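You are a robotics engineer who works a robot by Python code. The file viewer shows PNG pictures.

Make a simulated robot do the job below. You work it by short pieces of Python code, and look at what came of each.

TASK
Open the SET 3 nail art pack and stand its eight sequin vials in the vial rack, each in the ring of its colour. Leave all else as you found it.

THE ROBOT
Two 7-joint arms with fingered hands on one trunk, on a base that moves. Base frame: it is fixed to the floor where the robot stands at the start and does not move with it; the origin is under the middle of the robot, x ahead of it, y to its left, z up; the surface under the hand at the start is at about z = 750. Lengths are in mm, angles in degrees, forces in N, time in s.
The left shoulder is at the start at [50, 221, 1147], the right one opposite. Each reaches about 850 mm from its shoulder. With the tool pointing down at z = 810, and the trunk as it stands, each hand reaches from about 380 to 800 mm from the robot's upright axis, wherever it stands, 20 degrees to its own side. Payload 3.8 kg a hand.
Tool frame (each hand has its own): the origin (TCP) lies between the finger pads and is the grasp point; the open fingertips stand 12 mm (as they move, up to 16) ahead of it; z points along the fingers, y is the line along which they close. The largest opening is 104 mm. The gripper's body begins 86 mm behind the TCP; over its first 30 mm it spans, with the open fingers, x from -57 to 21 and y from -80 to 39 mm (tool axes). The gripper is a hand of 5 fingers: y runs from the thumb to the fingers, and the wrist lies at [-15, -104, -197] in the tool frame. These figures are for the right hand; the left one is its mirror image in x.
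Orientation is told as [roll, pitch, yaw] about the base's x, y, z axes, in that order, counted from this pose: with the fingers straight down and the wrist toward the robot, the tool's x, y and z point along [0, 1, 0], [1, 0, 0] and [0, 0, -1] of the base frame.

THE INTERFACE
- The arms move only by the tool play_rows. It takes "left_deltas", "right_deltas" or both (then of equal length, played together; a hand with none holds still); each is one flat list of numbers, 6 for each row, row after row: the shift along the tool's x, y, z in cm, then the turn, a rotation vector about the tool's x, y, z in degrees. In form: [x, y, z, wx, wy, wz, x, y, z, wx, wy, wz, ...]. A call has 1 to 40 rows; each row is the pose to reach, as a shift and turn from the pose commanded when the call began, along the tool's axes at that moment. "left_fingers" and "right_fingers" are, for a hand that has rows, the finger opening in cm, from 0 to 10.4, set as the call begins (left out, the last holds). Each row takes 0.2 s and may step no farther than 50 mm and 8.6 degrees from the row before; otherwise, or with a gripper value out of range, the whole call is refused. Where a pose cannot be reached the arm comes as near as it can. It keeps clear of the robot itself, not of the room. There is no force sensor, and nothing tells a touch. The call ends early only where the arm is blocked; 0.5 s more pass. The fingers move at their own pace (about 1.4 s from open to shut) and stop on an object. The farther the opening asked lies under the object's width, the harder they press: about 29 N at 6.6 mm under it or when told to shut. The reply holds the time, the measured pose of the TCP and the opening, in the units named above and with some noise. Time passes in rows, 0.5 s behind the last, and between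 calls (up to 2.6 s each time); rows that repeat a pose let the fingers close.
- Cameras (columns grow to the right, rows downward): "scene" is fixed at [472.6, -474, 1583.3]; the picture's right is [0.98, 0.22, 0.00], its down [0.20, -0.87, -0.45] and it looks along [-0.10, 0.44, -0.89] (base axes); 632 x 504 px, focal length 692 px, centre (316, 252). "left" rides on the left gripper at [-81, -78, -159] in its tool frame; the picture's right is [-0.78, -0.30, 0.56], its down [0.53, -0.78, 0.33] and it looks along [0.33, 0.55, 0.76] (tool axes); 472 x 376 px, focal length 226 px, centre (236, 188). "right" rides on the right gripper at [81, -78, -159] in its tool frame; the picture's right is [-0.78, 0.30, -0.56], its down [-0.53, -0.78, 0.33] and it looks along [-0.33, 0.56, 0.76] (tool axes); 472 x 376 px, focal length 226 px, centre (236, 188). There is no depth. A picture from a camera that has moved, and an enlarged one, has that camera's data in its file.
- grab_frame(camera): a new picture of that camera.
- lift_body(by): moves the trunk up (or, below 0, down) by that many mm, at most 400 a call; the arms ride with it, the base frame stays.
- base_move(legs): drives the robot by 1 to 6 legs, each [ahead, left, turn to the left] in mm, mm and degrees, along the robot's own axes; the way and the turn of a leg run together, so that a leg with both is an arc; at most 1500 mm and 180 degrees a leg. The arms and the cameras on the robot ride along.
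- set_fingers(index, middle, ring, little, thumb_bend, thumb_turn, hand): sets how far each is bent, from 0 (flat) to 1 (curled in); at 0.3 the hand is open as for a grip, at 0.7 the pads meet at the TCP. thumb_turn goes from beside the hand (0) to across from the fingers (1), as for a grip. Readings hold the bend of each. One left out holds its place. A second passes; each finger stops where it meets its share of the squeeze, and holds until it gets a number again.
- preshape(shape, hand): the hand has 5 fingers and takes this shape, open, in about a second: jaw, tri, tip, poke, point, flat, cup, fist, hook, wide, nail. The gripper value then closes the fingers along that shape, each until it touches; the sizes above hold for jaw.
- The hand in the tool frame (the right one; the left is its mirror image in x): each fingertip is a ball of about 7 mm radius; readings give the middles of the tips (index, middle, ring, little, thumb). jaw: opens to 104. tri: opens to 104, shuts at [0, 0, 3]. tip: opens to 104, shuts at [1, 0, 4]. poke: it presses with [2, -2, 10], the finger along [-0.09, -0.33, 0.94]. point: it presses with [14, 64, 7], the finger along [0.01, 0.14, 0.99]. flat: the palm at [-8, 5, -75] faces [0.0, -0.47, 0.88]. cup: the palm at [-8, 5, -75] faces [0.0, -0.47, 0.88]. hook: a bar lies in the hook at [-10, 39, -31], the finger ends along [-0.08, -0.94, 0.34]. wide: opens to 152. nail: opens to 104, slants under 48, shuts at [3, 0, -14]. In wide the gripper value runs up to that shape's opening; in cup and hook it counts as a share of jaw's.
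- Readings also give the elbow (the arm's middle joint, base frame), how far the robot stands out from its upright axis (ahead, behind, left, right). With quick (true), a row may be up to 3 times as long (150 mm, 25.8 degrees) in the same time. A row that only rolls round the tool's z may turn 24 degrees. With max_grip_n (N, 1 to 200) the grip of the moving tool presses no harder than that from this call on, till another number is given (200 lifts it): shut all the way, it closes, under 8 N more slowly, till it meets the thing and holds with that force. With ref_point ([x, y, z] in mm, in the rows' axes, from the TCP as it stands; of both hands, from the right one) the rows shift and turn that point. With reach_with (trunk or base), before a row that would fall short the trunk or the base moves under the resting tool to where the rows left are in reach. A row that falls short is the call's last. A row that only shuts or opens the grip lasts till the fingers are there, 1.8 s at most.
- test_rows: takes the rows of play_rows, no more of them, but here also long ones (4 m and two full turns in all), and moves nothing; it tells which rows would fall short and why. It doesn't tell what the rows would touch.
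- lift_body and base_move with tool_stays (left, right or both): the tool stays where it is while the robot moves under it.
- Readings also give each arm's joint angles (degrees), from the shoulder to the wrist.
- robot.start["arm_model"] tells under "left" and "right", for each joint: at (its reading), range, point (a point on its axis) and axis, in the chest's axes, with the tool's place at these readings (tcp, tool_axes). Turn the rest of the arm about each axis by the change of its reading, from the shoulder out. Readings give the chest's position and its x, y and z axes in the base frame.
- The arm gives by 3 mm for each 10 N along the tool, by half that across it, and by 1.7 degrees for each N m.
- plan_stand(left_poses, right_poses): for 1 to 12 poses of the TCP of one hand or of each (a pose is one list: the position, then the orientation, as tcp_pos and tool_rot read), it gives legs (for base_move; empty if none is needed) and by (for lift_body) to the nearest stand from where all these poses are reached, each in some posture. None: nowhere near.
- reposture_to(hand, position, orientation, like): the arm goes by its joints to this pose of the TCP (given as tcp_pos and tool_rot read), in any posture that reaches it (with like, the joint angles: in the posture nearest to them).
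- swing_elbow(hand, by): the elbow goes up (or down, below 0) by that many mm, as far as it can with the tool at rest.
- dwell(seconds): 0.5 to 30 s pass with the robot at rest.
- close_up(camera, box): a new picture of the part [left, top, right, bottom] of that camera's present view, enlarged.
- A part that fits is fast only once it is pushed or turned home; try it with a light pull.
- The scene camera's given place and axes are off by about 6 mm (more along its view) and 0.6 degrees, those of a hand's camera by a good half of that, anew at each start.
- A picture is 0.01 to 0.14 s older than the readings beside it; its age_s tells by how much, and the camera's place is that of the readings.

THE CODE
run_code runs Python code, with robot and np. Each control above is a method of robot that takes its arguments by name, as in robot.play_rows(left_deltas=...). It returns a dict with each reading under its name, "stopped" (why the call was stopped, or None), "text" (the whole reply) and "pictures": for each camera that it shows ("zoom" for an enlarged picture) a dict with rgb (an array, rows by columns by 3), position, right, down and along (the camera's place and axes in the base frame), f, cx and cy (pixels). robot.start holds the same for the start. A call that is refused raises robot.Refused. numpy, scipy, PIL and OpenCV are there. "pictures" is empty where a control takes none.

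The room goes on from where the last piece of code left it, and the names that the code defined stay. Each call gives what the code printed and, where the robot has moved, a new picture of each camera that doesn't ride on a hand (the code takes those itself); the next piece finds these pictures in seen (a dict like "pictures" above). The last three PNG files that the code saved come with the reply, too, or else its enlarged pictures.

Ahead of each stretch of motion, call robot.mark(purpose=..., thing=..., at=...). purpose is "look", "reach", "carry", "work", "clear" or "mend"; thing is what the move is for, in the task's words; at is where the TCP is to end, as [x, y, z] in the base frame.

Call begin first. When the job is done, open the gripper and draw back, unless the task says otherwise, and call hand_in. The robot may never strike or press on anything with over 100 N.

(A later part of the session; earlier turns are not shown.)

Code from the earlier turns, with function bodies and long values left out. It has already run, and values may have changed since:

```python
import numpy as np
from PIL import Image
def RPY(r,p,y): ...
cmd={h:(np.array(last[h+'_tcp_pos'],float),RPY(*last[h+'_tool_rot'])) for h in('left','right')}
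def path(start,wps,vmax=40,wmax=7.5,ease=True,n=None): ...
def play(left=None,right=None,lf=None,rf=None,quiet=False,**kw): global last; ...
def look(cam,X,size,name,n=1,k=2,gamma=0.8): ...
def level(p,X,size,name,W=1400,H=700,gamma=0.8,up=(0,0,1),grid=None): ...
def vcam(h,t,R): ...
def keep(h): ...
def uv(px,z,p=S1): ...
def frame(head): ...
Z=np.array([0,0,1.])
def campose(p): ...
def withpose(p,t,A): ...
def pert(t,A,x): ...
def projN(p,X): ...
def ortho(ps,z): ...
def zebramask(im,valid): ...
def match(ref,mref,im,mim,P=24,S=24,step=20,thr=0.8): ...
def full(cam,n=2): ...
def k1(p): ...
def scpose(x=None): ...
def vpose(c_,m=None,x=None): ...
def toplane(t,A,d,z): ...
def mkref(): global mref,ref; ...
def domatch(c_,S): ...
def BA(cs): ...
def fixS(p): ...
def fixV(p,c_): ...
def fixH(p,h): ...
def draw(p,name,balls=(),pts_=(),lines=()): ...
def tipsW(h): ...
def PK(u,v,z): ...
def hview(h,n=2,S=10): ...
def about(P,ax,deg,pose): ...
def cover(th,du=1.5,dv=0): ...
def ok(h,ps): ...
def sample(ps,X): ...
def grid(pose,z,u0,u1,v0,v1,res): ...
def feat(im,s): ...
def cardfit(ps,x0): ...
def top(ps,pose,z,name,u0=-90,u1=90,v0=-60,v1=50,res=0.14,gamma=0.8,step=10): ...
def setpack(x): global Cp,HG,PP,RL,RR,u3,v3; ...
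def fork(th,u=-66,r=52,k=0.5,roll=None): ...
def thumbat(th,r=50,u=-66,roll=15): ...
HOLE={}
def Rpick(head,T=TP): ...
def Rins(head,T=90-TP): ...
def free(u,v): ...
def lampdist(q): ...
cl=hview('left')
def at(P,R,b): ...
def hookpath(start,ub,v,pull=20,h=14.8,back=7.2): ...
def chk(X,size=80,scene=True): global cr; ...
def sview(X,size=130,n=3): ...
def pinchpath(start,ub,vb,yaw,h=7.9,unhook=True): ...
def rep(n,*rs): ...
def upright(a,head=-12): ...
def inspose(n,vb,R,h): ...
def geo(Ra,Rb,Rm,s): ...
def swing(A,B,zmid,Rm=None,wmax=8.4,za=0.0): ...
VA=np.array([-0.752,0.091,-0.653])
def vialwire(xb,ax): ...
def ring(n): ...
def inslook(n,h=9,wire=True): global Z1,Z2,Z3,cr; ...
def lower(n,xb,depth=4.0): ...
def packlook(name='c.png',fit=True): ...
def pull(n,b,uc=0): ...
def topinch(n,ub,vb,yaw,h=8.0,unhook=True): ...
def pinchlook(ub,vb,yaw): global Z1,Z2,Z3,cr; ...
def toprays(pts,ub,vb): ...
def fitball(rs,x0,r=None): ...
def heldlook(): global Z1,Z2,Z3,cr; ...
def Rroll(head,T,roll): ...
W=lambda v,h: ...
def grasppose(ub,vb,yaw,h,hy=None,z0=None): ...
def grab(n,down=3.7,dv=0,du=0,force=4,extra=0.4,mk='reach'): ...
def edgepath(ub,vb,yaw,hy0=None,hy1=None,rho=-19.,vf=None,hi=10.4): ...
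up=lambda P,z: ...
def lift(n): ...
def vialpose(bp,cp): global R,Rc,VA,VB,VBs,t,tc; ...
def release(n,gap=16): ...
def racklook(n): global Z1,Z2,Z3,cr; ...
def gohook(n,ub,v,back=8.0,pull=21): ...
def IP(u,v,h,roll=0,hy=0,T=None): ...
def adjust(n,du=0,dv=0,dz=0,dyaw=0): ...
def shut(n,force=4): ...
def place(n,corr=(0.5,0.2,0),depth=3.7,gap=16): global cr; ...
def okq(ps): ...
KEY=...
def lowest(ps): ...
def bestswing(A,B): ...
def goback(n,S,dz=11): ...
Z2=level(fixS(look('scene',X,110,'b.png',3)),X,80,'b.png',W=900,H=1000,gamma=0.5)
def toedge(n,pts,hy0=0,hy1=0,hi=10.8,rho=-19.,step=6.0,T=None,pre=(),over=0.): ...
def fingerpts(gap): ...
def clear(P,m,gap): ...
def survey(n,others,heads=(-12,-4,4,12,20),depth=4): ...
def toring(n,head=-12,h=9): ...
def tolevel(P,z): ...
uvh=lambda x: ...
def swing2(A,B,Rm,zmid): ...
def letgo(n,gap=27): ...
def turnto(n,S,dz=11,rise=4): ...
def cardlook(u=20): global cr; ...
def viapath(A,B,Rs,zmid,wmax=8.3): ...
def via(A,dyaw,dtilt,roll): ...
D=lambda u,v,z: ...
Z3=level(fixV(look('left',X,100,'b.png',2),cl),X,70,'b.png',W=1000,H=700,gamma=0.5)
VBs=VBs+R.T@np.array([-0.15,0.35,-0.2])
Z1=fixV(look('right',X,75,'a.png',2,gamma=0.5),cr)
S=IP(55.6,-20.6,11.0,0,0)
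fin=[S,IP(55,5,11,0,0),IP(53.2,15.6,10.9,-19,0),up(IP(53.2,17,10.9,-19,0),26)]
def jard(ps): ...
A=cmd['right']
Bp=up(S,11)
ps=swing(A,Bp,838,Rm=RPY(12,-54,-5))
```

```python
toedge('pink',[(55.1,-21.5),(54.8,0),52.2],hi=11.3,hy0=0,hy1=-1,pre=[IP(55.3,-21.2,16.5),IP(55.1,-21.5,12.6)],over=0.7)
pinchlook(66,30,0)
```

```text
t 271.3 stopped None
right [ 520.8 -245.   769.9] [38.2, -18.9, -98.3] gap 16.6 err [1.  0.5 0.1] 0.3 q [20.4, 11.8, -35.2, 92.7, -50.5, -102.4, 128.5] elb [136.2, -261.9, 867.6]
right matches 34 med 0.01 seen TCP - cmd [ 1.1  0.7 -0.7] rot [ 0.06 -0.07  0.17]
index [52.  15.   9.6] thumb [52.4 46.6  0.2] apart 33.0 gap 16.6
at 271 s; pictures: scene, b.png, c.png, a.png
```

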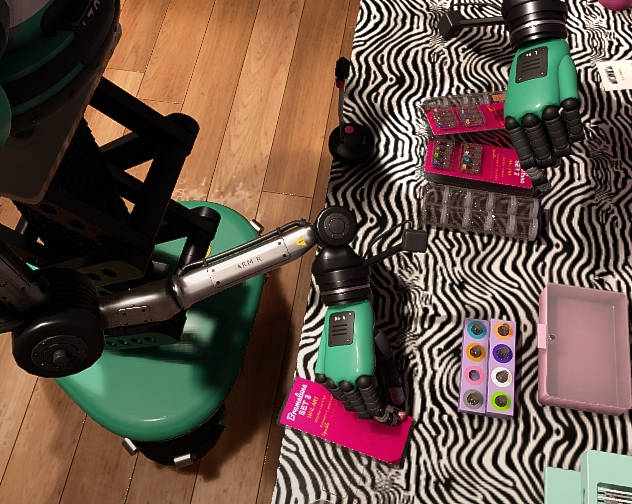

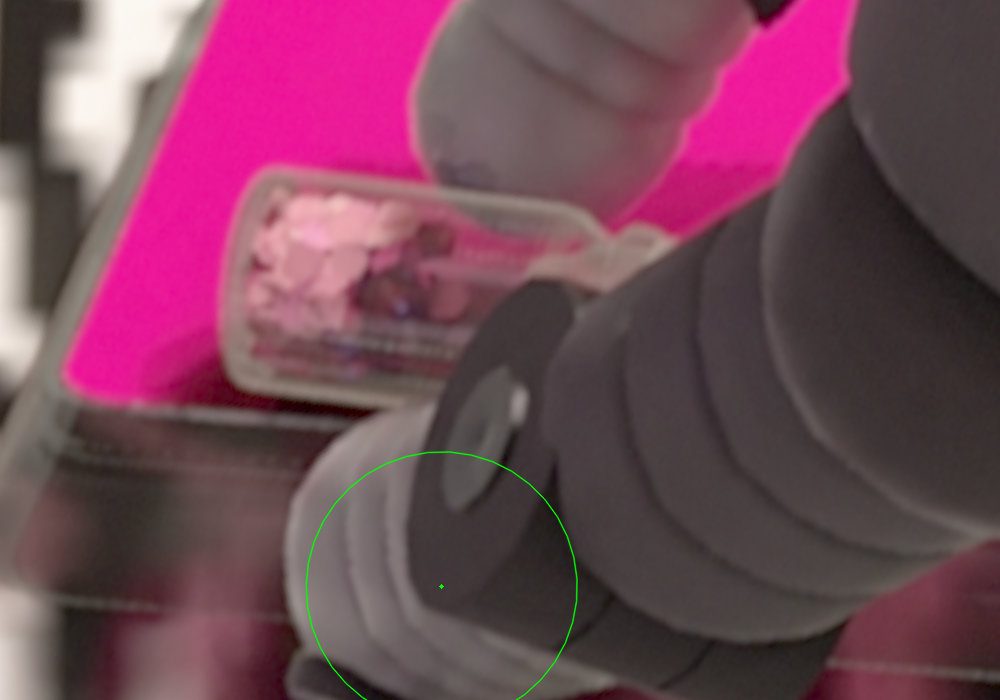

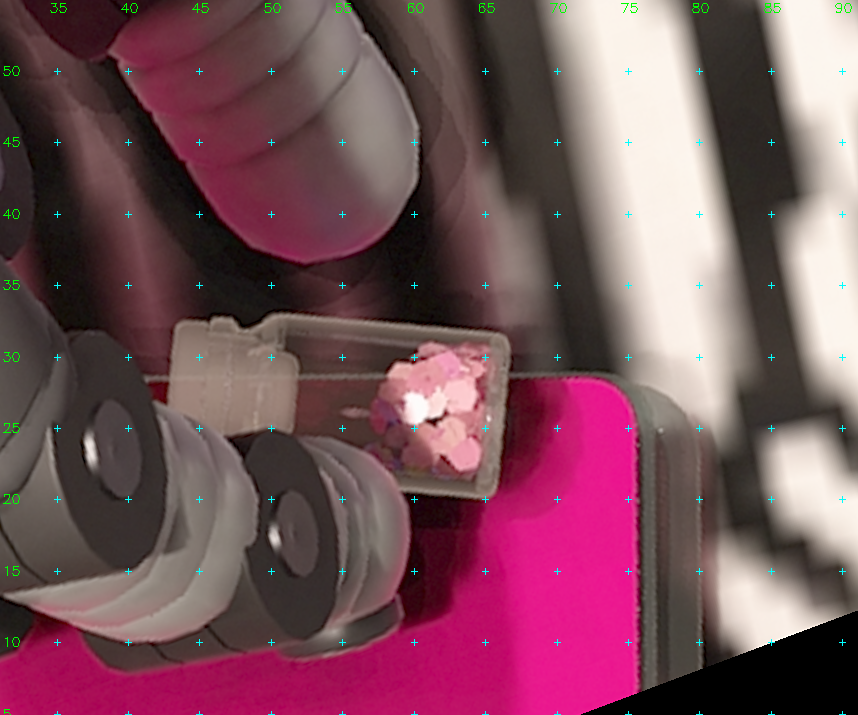

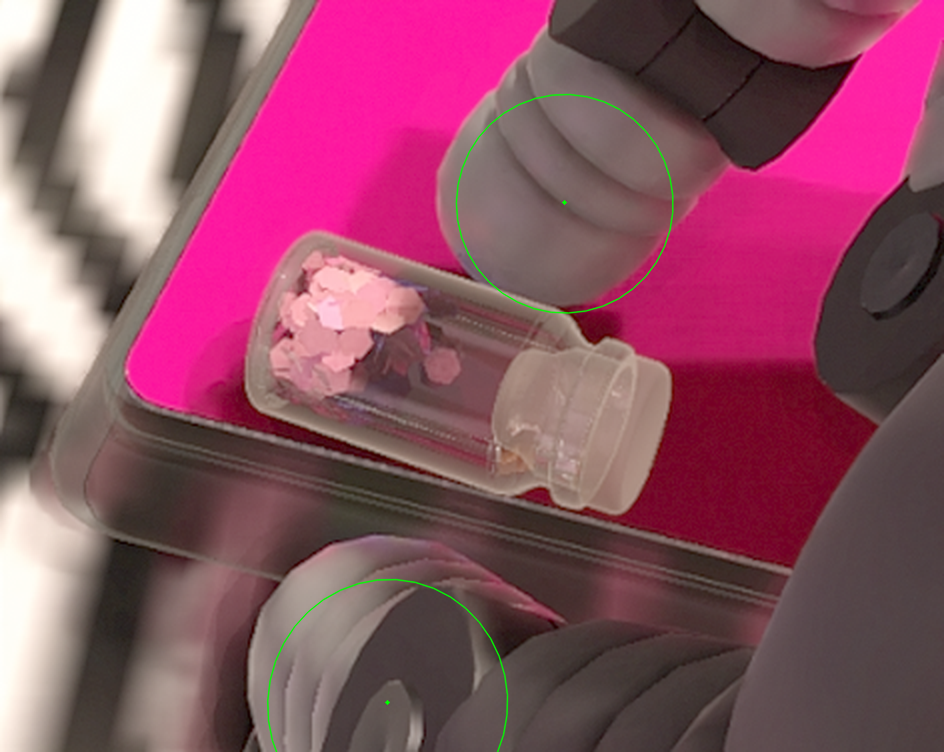

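```python
adjust('pink',du=0.3,dv=-0.3,dz=-0.7,dyaw=-3)
d=shut('pink')
if 20<d<26: lift('pink')
else: pinchlook(66,30,0)
```

```text
t 272.0 stopped None
right [ 520.1 -247.7  768.1] [38.0, -18.9, -101.4] gap 16.6 err [ 0. -2. -1.] 0.1 q [21.5, 9.9, -34.6, 90.1, -51.3, -104.2, 129.7] elb [141.2, -255.1, 869.3]
t 273.1 stopped None
right [ 520.  -247.7  768.4] [38.1, -19.0, -101.4] gap 2.7 err [-0.1 -2.  -0.7] 0.1 q [21.5, 10.0, -34.7, 90.2, -51.3, -104.2, 129.6] elb [141.2, -255.1, 869.3]
[ 0.4 12.4  5.4] [  0.3 -10.2   4.9] 22.6 [0.65, 0.95, 0.97, 0.98, 0.7, 1.0]
t 274.4 stopped None
right [ 519.5 -243.8  795.7] [38.1, -19.0, -101.4] gap 2.3 err [-0.8 -0.1  0.6] 0.1 q [22.1, 10.1, -34.3, 94.1, -51.8, -106.5, 125.8] elb [144.4, -255.9, 869.9]
[ 0.4 12.4  5.4] [  0.3 -10.2   4.9] 22.6 [0.65, 0.98, 1.0, 1.0, 0.7, 1.0]
right matches 45 med 0.02 seen TCP - cmd [ 0.4 -0.5 -2.1] rot [ 0.1  -0.01  0.09]
at 274 s; pictures: scene, a.png, b.png, c.png
```

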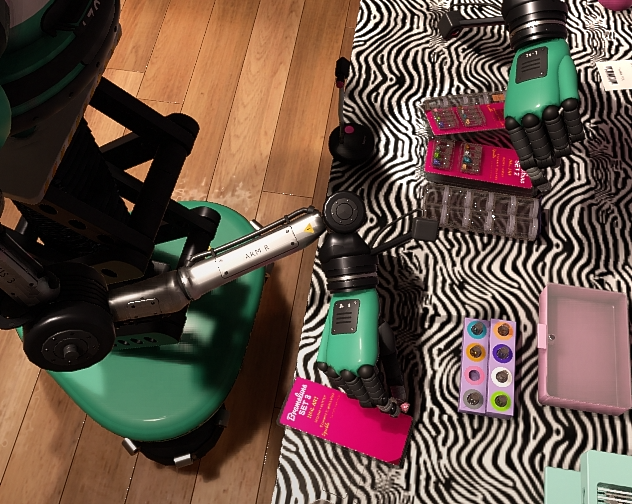

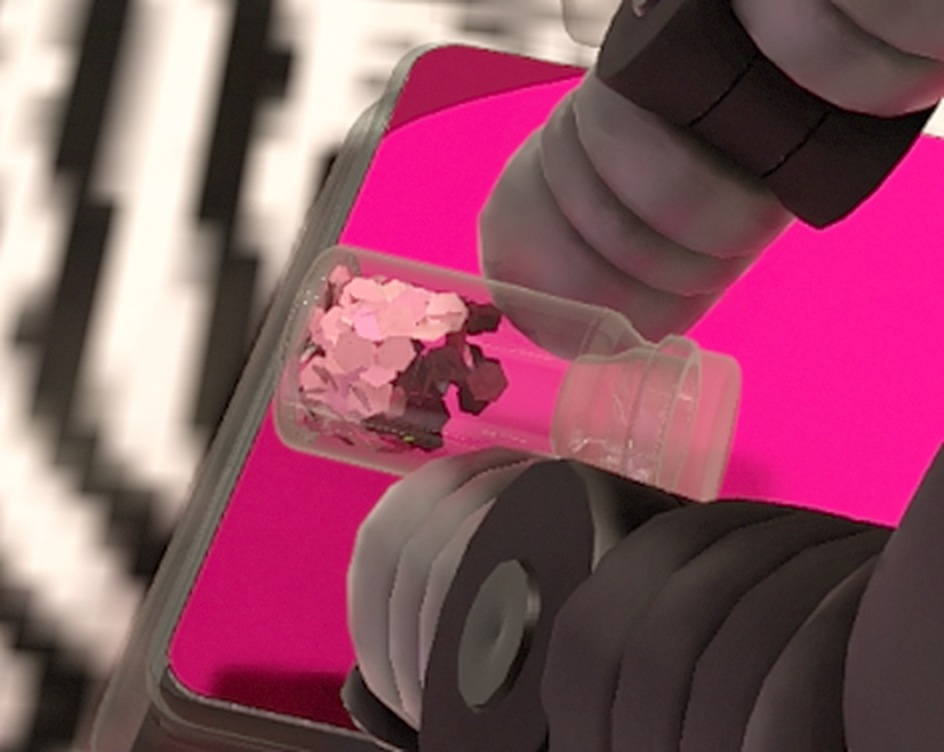

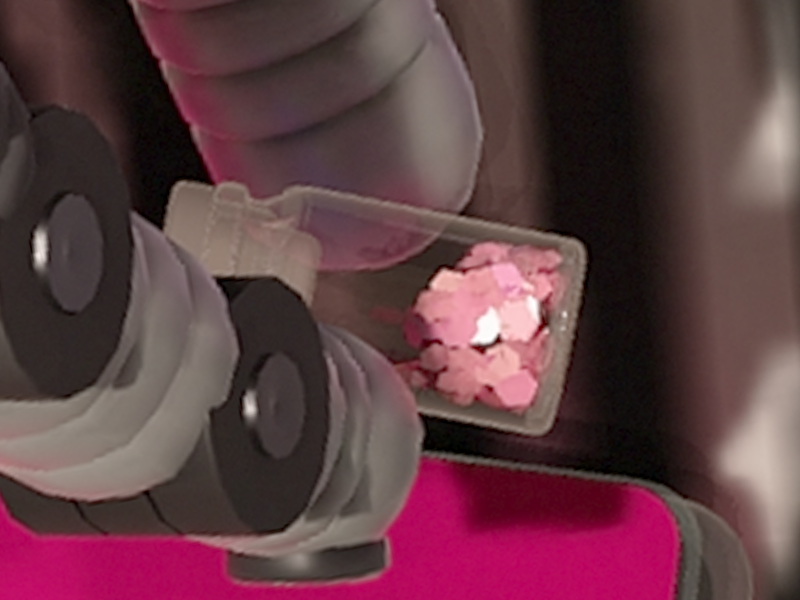

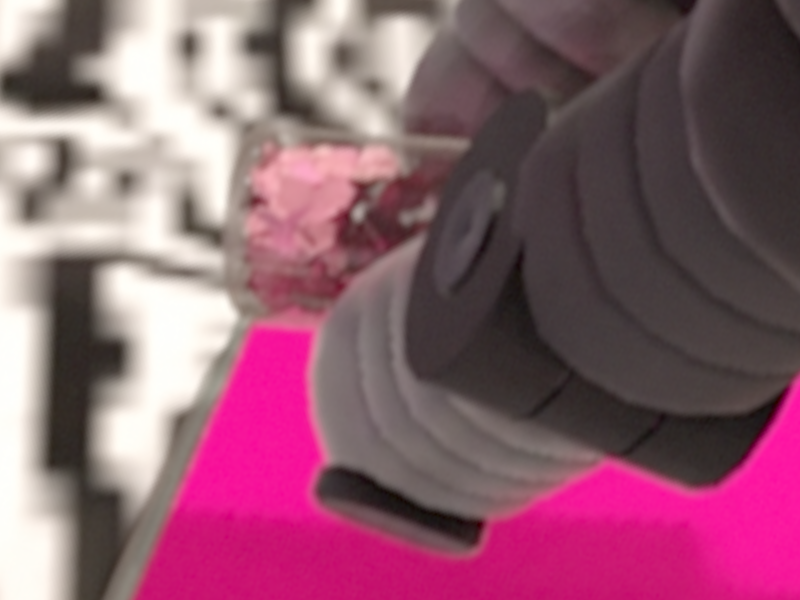

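```python
vialpose([(Z1,307,346),(Z2,568,339),(Z3,246,223)],[(Z1,713,443),(Z2,161,261),(Z3,657,245)])
for hd in(-2,1,4,7):
    P=inspose('pink',VBs,upright(VA,hd),-3.3);print(hd,{m:[float(clear(P,m,g)) for g in(9,14,16)] for m in('gold','silver','white')})
```

```text
bottom [ 536.6 -249.   792. ] [0.1, 0.1, 0.2] tool(seen) [12.1  1.2 11.3] tool(cmd) [11.2  0.8 13.3]
cap [ 513.7 -245.   792.9] [0.6, 0.1, 0.7] tool(seen) [-5.8  2.  -3.5] tool(cmd) [-6.7  1.7 -1.5]
len 23.3
VA [-0.77   0.037 -0.637] VBs [12.1  1.2 11.3]
GD 13.8 pinch - axis [-0.5 -2.2  0.5]
-2 {'gold': [0.9, -0.6, -1.2], 'silver': [2.3, 0.4, -0.3], 'white': [18.4, 19.1, 19.3]}
1 {'gold': [1.7, 0.2, -0.5], 'silver': [1.4, -0.3, -1.1], 'white': [18.9, 19.7, 20.0]}
4 {'gold': [2.6, 1.0, 0.4], 'silver': [0.6, -1.2, -1.9], 'white': [19.4, 20.3, 20.7]}
7 {'gold': [3.5, 1.9, 1.3], 'silver': [-0.3, -2.1, -2.9], 'white': [19.9, 20.9, 21.3]}
at 274 s; pictures: a.png, b.png, c.png
```

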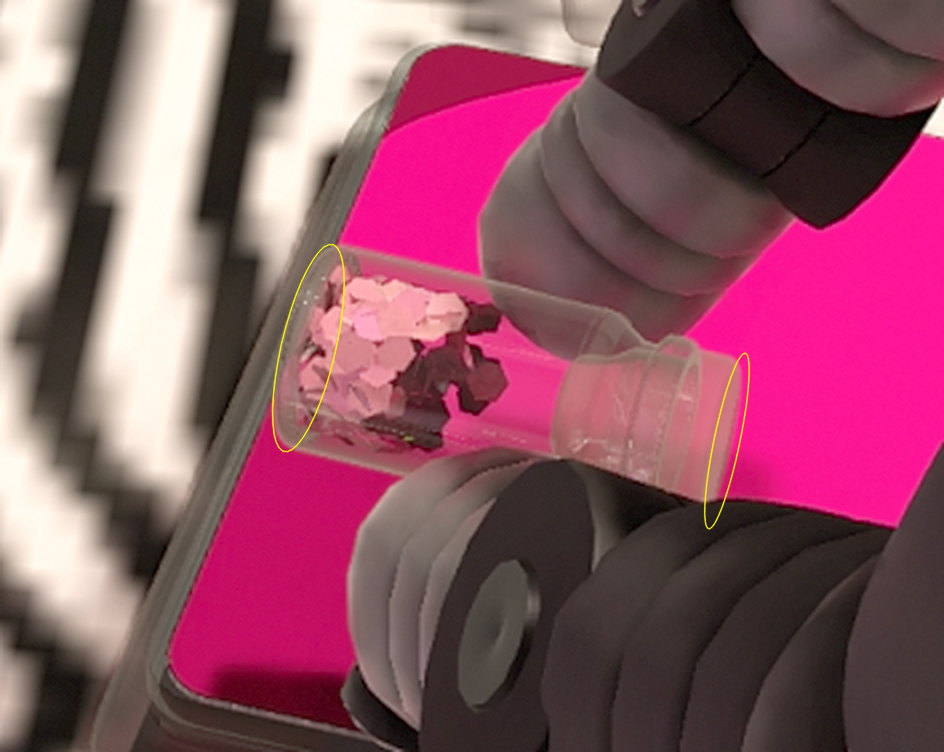

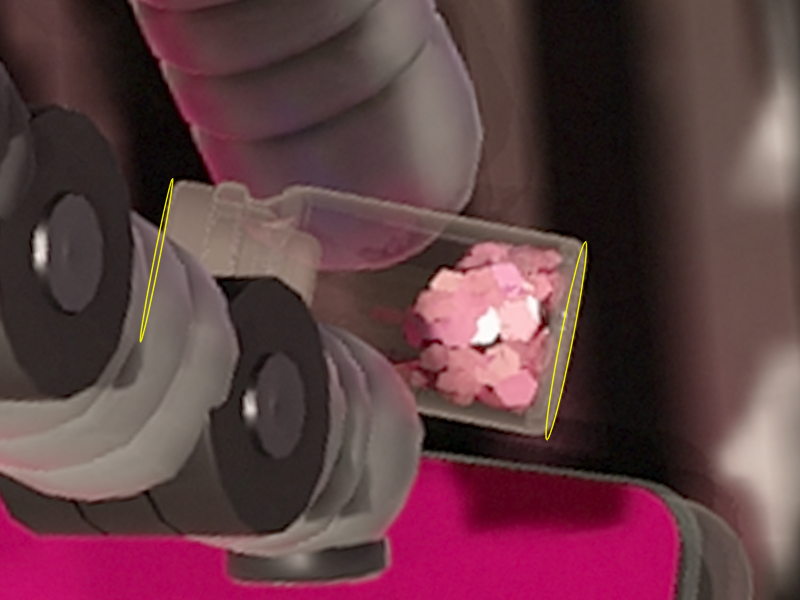

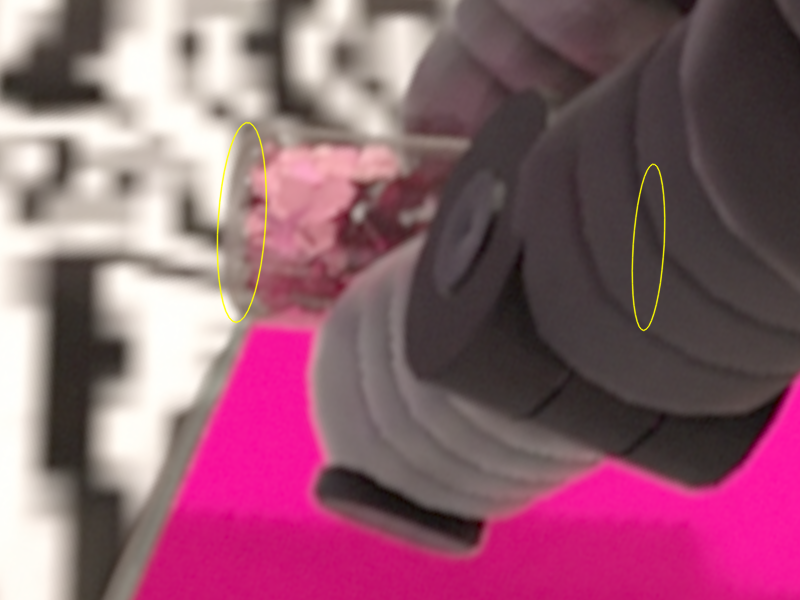

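```python
toring('pink',head=4,h=13)
```

```text
(0, -42, -10) 25 {'wrist': 853, 'cam': 809, 'thumbbase': 822, 'thumbIP': 794, 'little': 807, 'ring': 807, 'palm': 835, 'ti': 784, 'th': 783}
t 280.0 stopped None
right [ 607.5 -184.3  793.7] [-50.3, -2.2, 93.9] gap 1.4 err [ 0.   0.1 -1.7] 0.1 q [72.8, 57.7, -92.6, 89.8, -41.1, 13.5, 49.0] elb [212.7, -451.9, 1066.9]
[ 1.  10.6  5.8] [ -1.  -10.3   3.4] 21.1
right matches 112 med 0.01 seen TCP - cmd [ 1.6 -0.3  0.1] rot [ 0.05  0.12 -0.06]
predicted bottom - hole [-0.8 -0.1 13.4] axis [ 0.002 -0.001  1.   ]
at 280 s; pictures: scene, a.png, b.png, c.png
```

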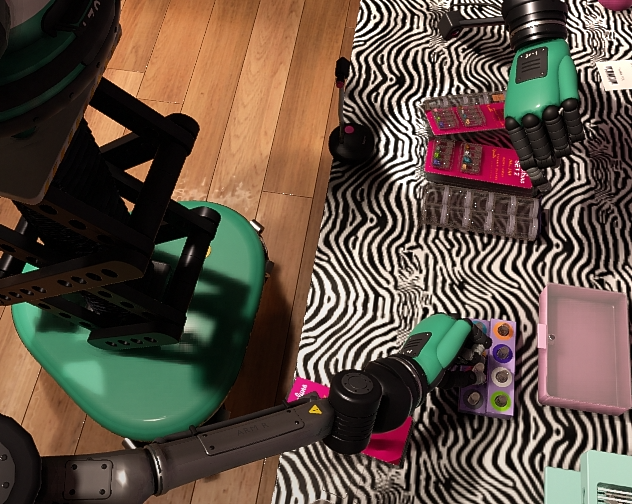

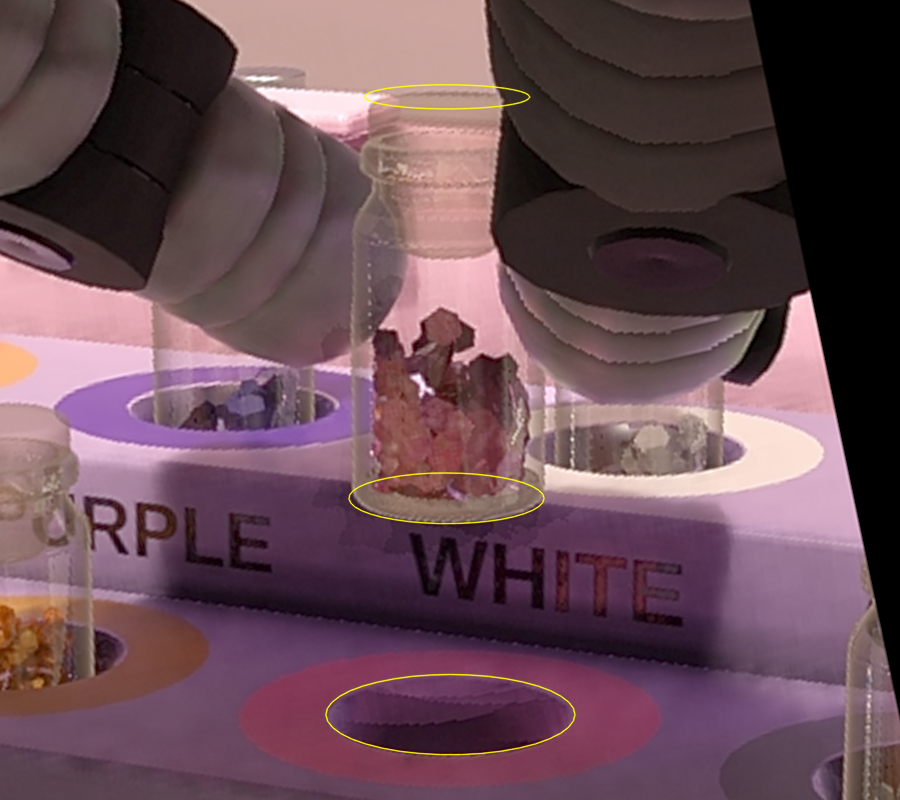

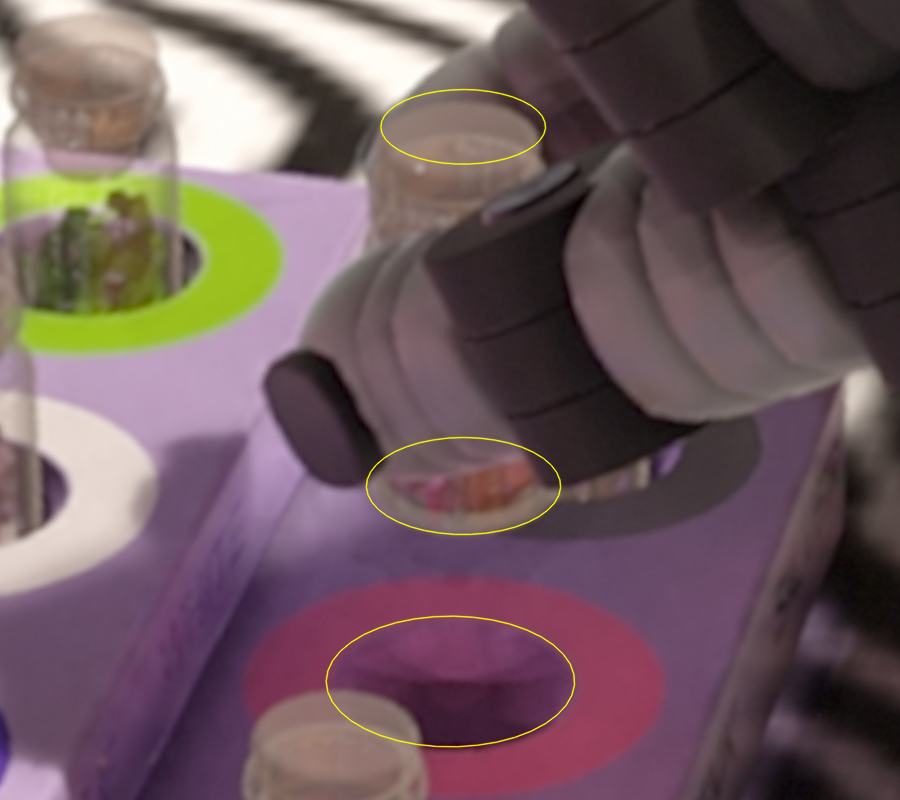

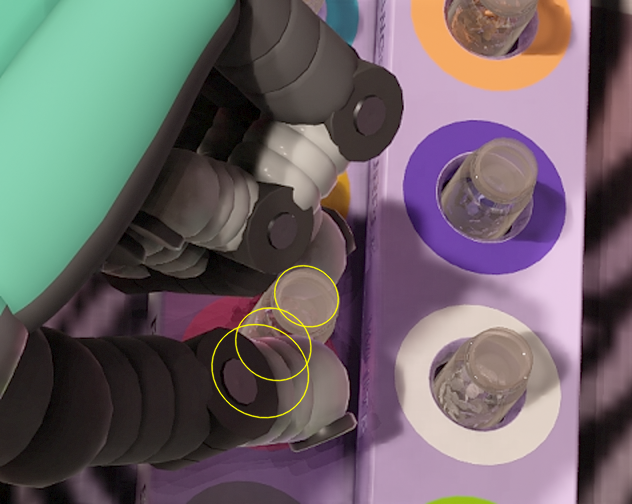

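```python
def release(n,gap=16):
    tc,Rc=cmd['right'];f=Rc[:,2].copy();f[2]=0;f/=np.linalg.norm(f);tc=tc+Rc[:,1]*0.9
    ps=[(tc,Rc),(tc,Rc),(tc-f*3+Z*3.5,Rc),(tc-f*11+Z*15,Rc)]
    assert ok('right',ps)
    robot.mark(purpose='clear',thing=n+' sequin vial',at=[float(x) for x in ps[-1][0]])
    play(right=ps,rf=gap)
place('pink',corr=(0.1,-0.1,0),depth=3.0,gap=14.5)
```

```text
t 281.2 stopped None
right [ 609.1 -184.4  779.1] [-50.3, -2.1, 93.8] gap 1.4 err [ 1.  -0.2  0.1] 0.2 q [68.9, 56.1, -89.5, 87.2, -39.8, 13.9, 45.5] elb [212.4, -445.6, 1055.5]
right matches 9 med 0.02 seen TCP - cmd [ 2.4 -0.1  0. ] rot [ 0.15  0.17 -0.19]
bottom - hole [ 0.7  0.4 -3.1]
t 283.2 stopped None
right [ 596.8 -184.7  793.5] [-50.3, -2.1, 93.8] gap 16.2 err [-0.3 -0.3 -0.6] 0.2 q [72.5, 59.1, -93.1, 92.0, -41.4, 12.2, 49.0] elb [208.4, -456.0, 1069.4]
right matches 123 med 0.01 seen TCP - cmd [ 2.1 -0.6 -0.2] rot [ 0.06  0.06 -0.18]
at 283 s; pictures: scene, b.png, a.png, c.png
```

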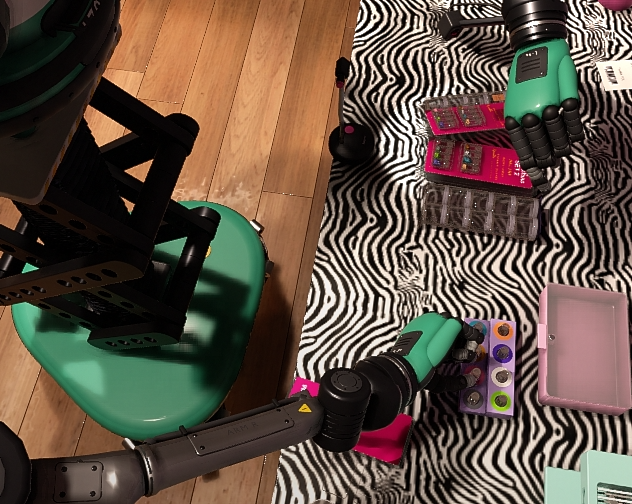

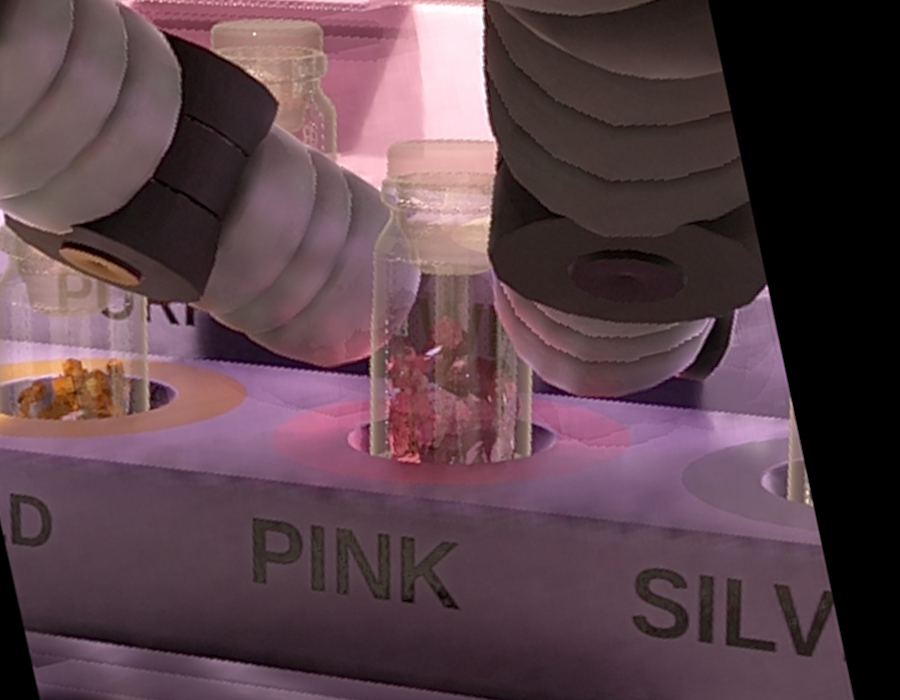

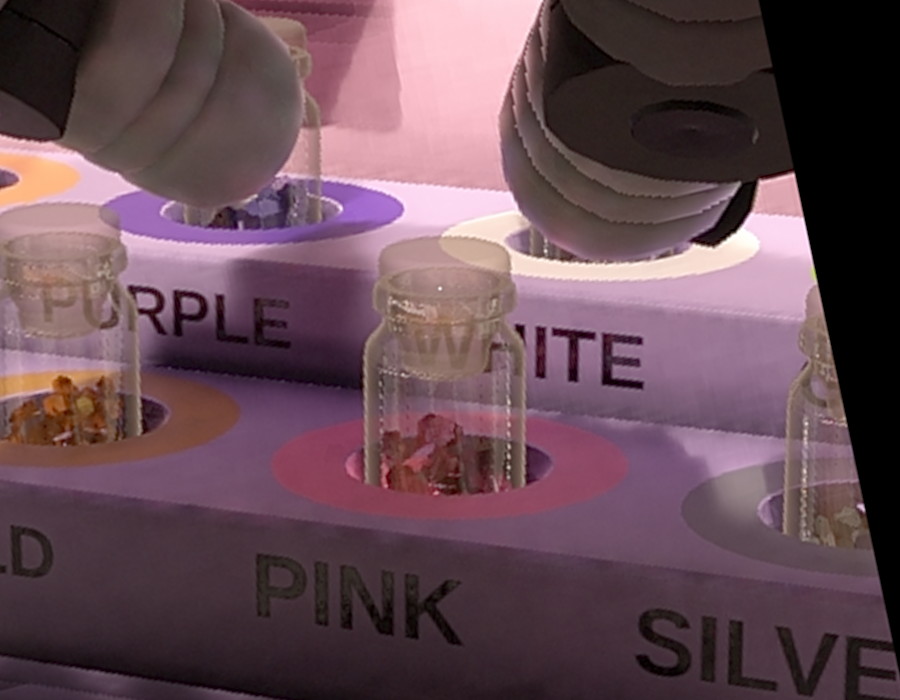

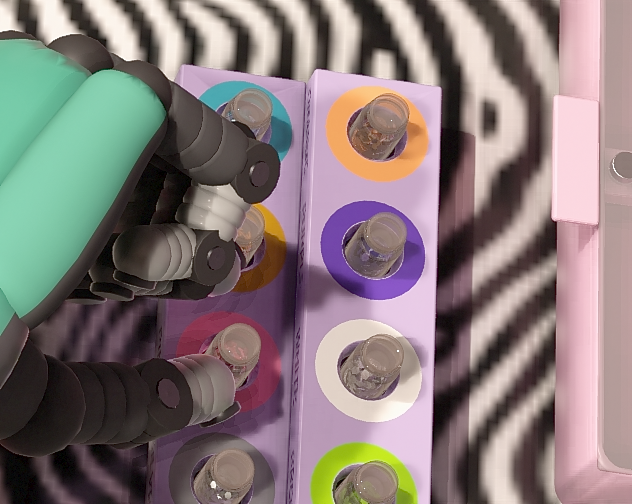

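```python
t,R=cmd['right']
ps=path(cmd['right'],[(t+np.array([-12,-1,35.]),R),(np.array([525,-215,920.]),R)],vmax=28)
lp=[cmd['left']]*len(ps)
assert ok('right',ps)
robot.mark(purpose='clear',thing='vial rack',at=[float(x) for x in ps[-1][0]])
play(right=ps,left=lp,rf=104,lf=104,max_grip_n=200)
X=(HOLE['gold']+HOLE['white'])/2+Z*6
Z2=fixS(look('scene',X,185,'c.png',4,k=2,gamma=0.7))
Z3=level(fixV(look('left',X,170,'b.png',4),cl),X,130,'b.png',W=1100,H=950,gamma=0.6)
a0=np.array(robot.start['pictures']['scene']['rgb']);a1=np.array(robot.grab_frame(camera='scene')['pictures']['scene']['rgb'])
Image.fromarray(np.hstack([a0,a1])).resize((1896,756),Image.LANCZOS).save('a.png')
```

```text
t 285.0 stopped None
left [635.6  15.8 932.8] [37.9, -20.0, -104.0] gap 96.4 err [0.6 0.8 0.8] 0.1 q [64.6, 30.6, -52.7, 75.9, 107.0, -49.5, -93.1] elb [283.0, 348.2, 1016.0]
right [ 524.8 -214.6  918. ] [-50.3, -2.1, 93.8] gap 98.7 err [-0.2  0.4 -2. ] 0.2 q [106.9, 80.8, -115.9, 118.2, -61.7, 16.8, 78.7] elb [124.8, -508.0, 1147.3]
at 289 s; pictures: scene, c.png, b.png, a.png
```

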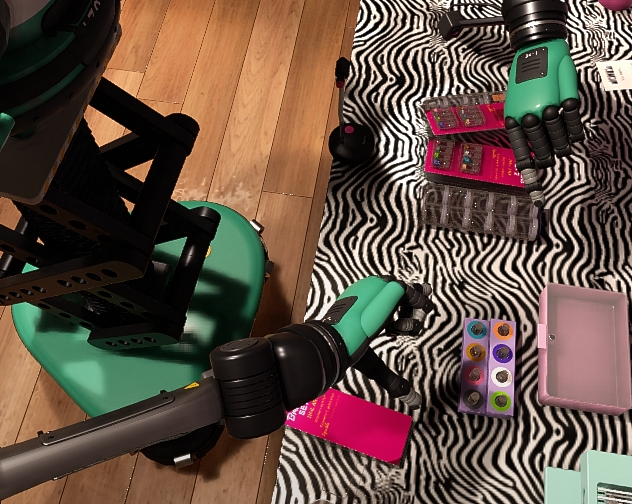

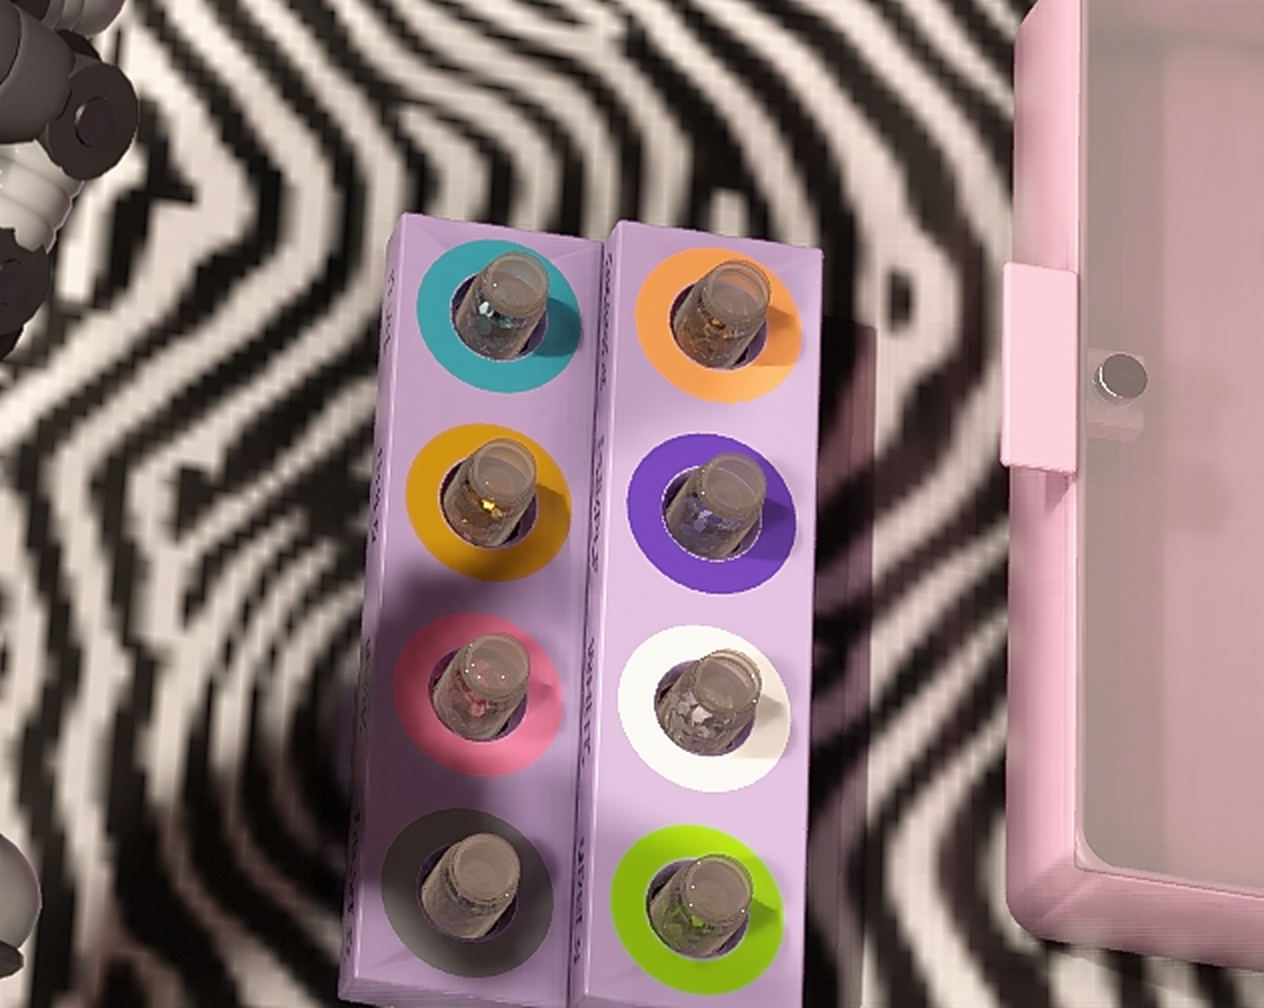

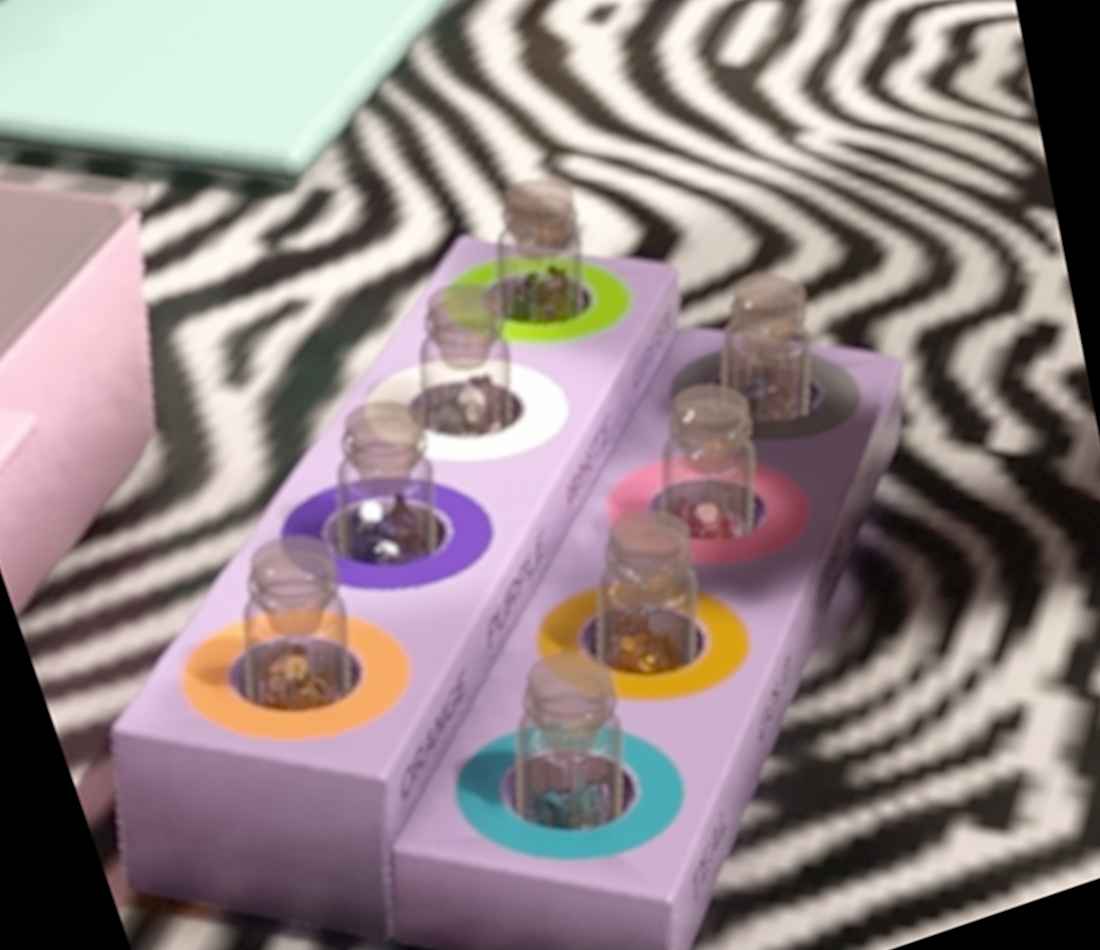

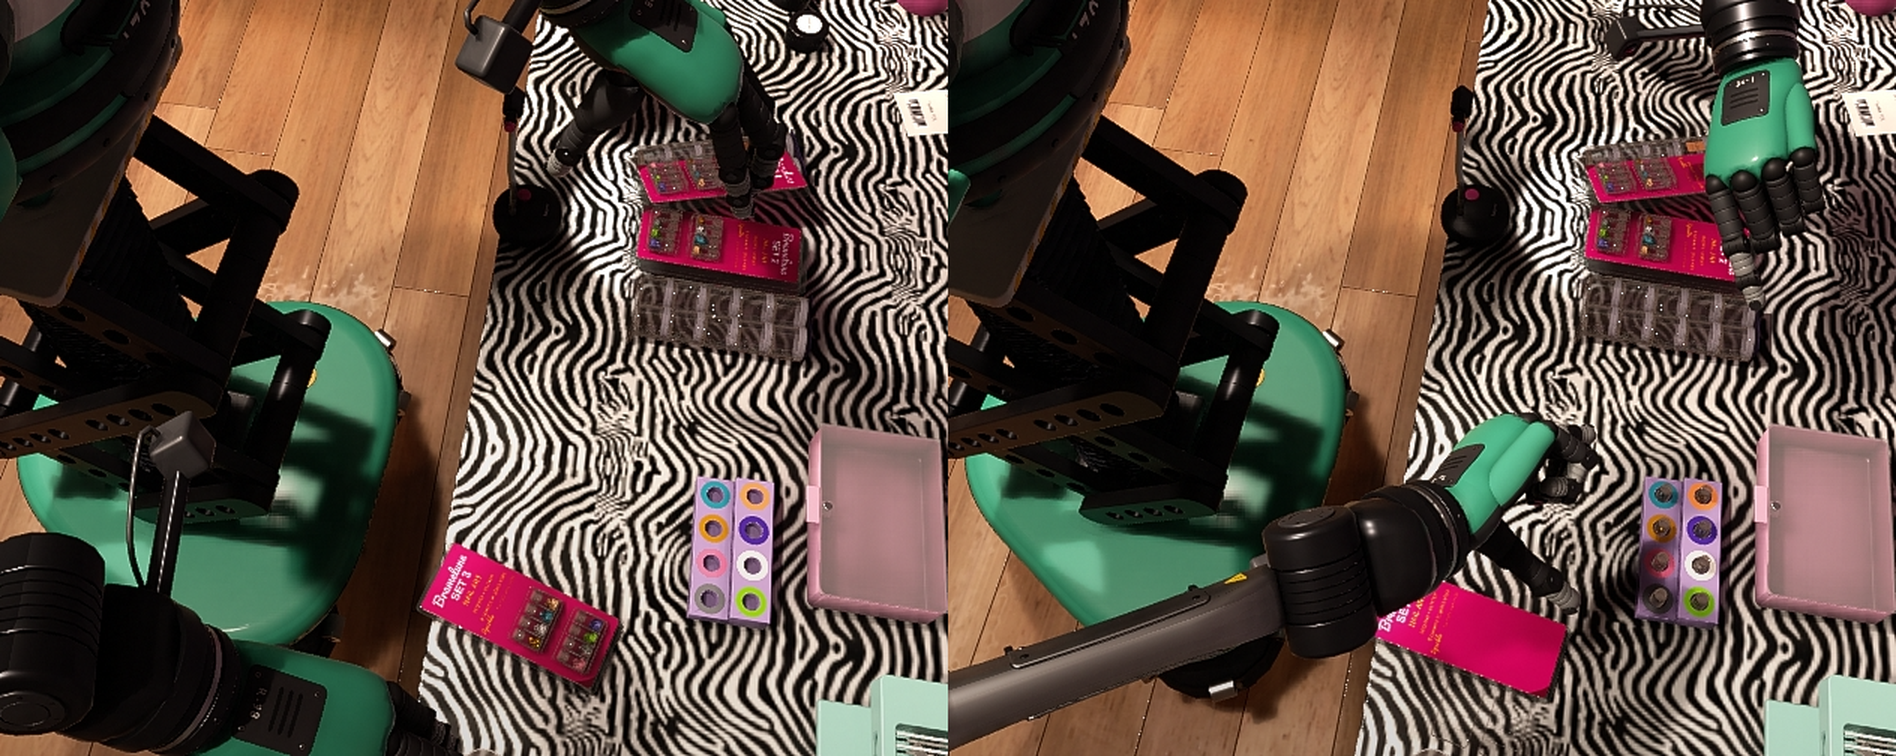

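```python
p=robot.grab_frame(camera='left')['pictures']['left'];Image.fromarray(((np.array(p['rgb'])/255)**0.6*255).astype(np.uint8)).resize((1180,940),Image.LANCZOS).save('a.png')
X=np.array([475,-350,775.]);Z3=level(fixV(look('left',X,200,'b.png',3),cl),X,190,'b.png',W=1100,H=800,gamma=0.6)
Z2=fixS(look('scene',np.array([475,-330,762.]),200,'c.png',3,k=2,gamma=0.7))
```

```text
at 293 s; pictures: a.png, b.png, c.png
```

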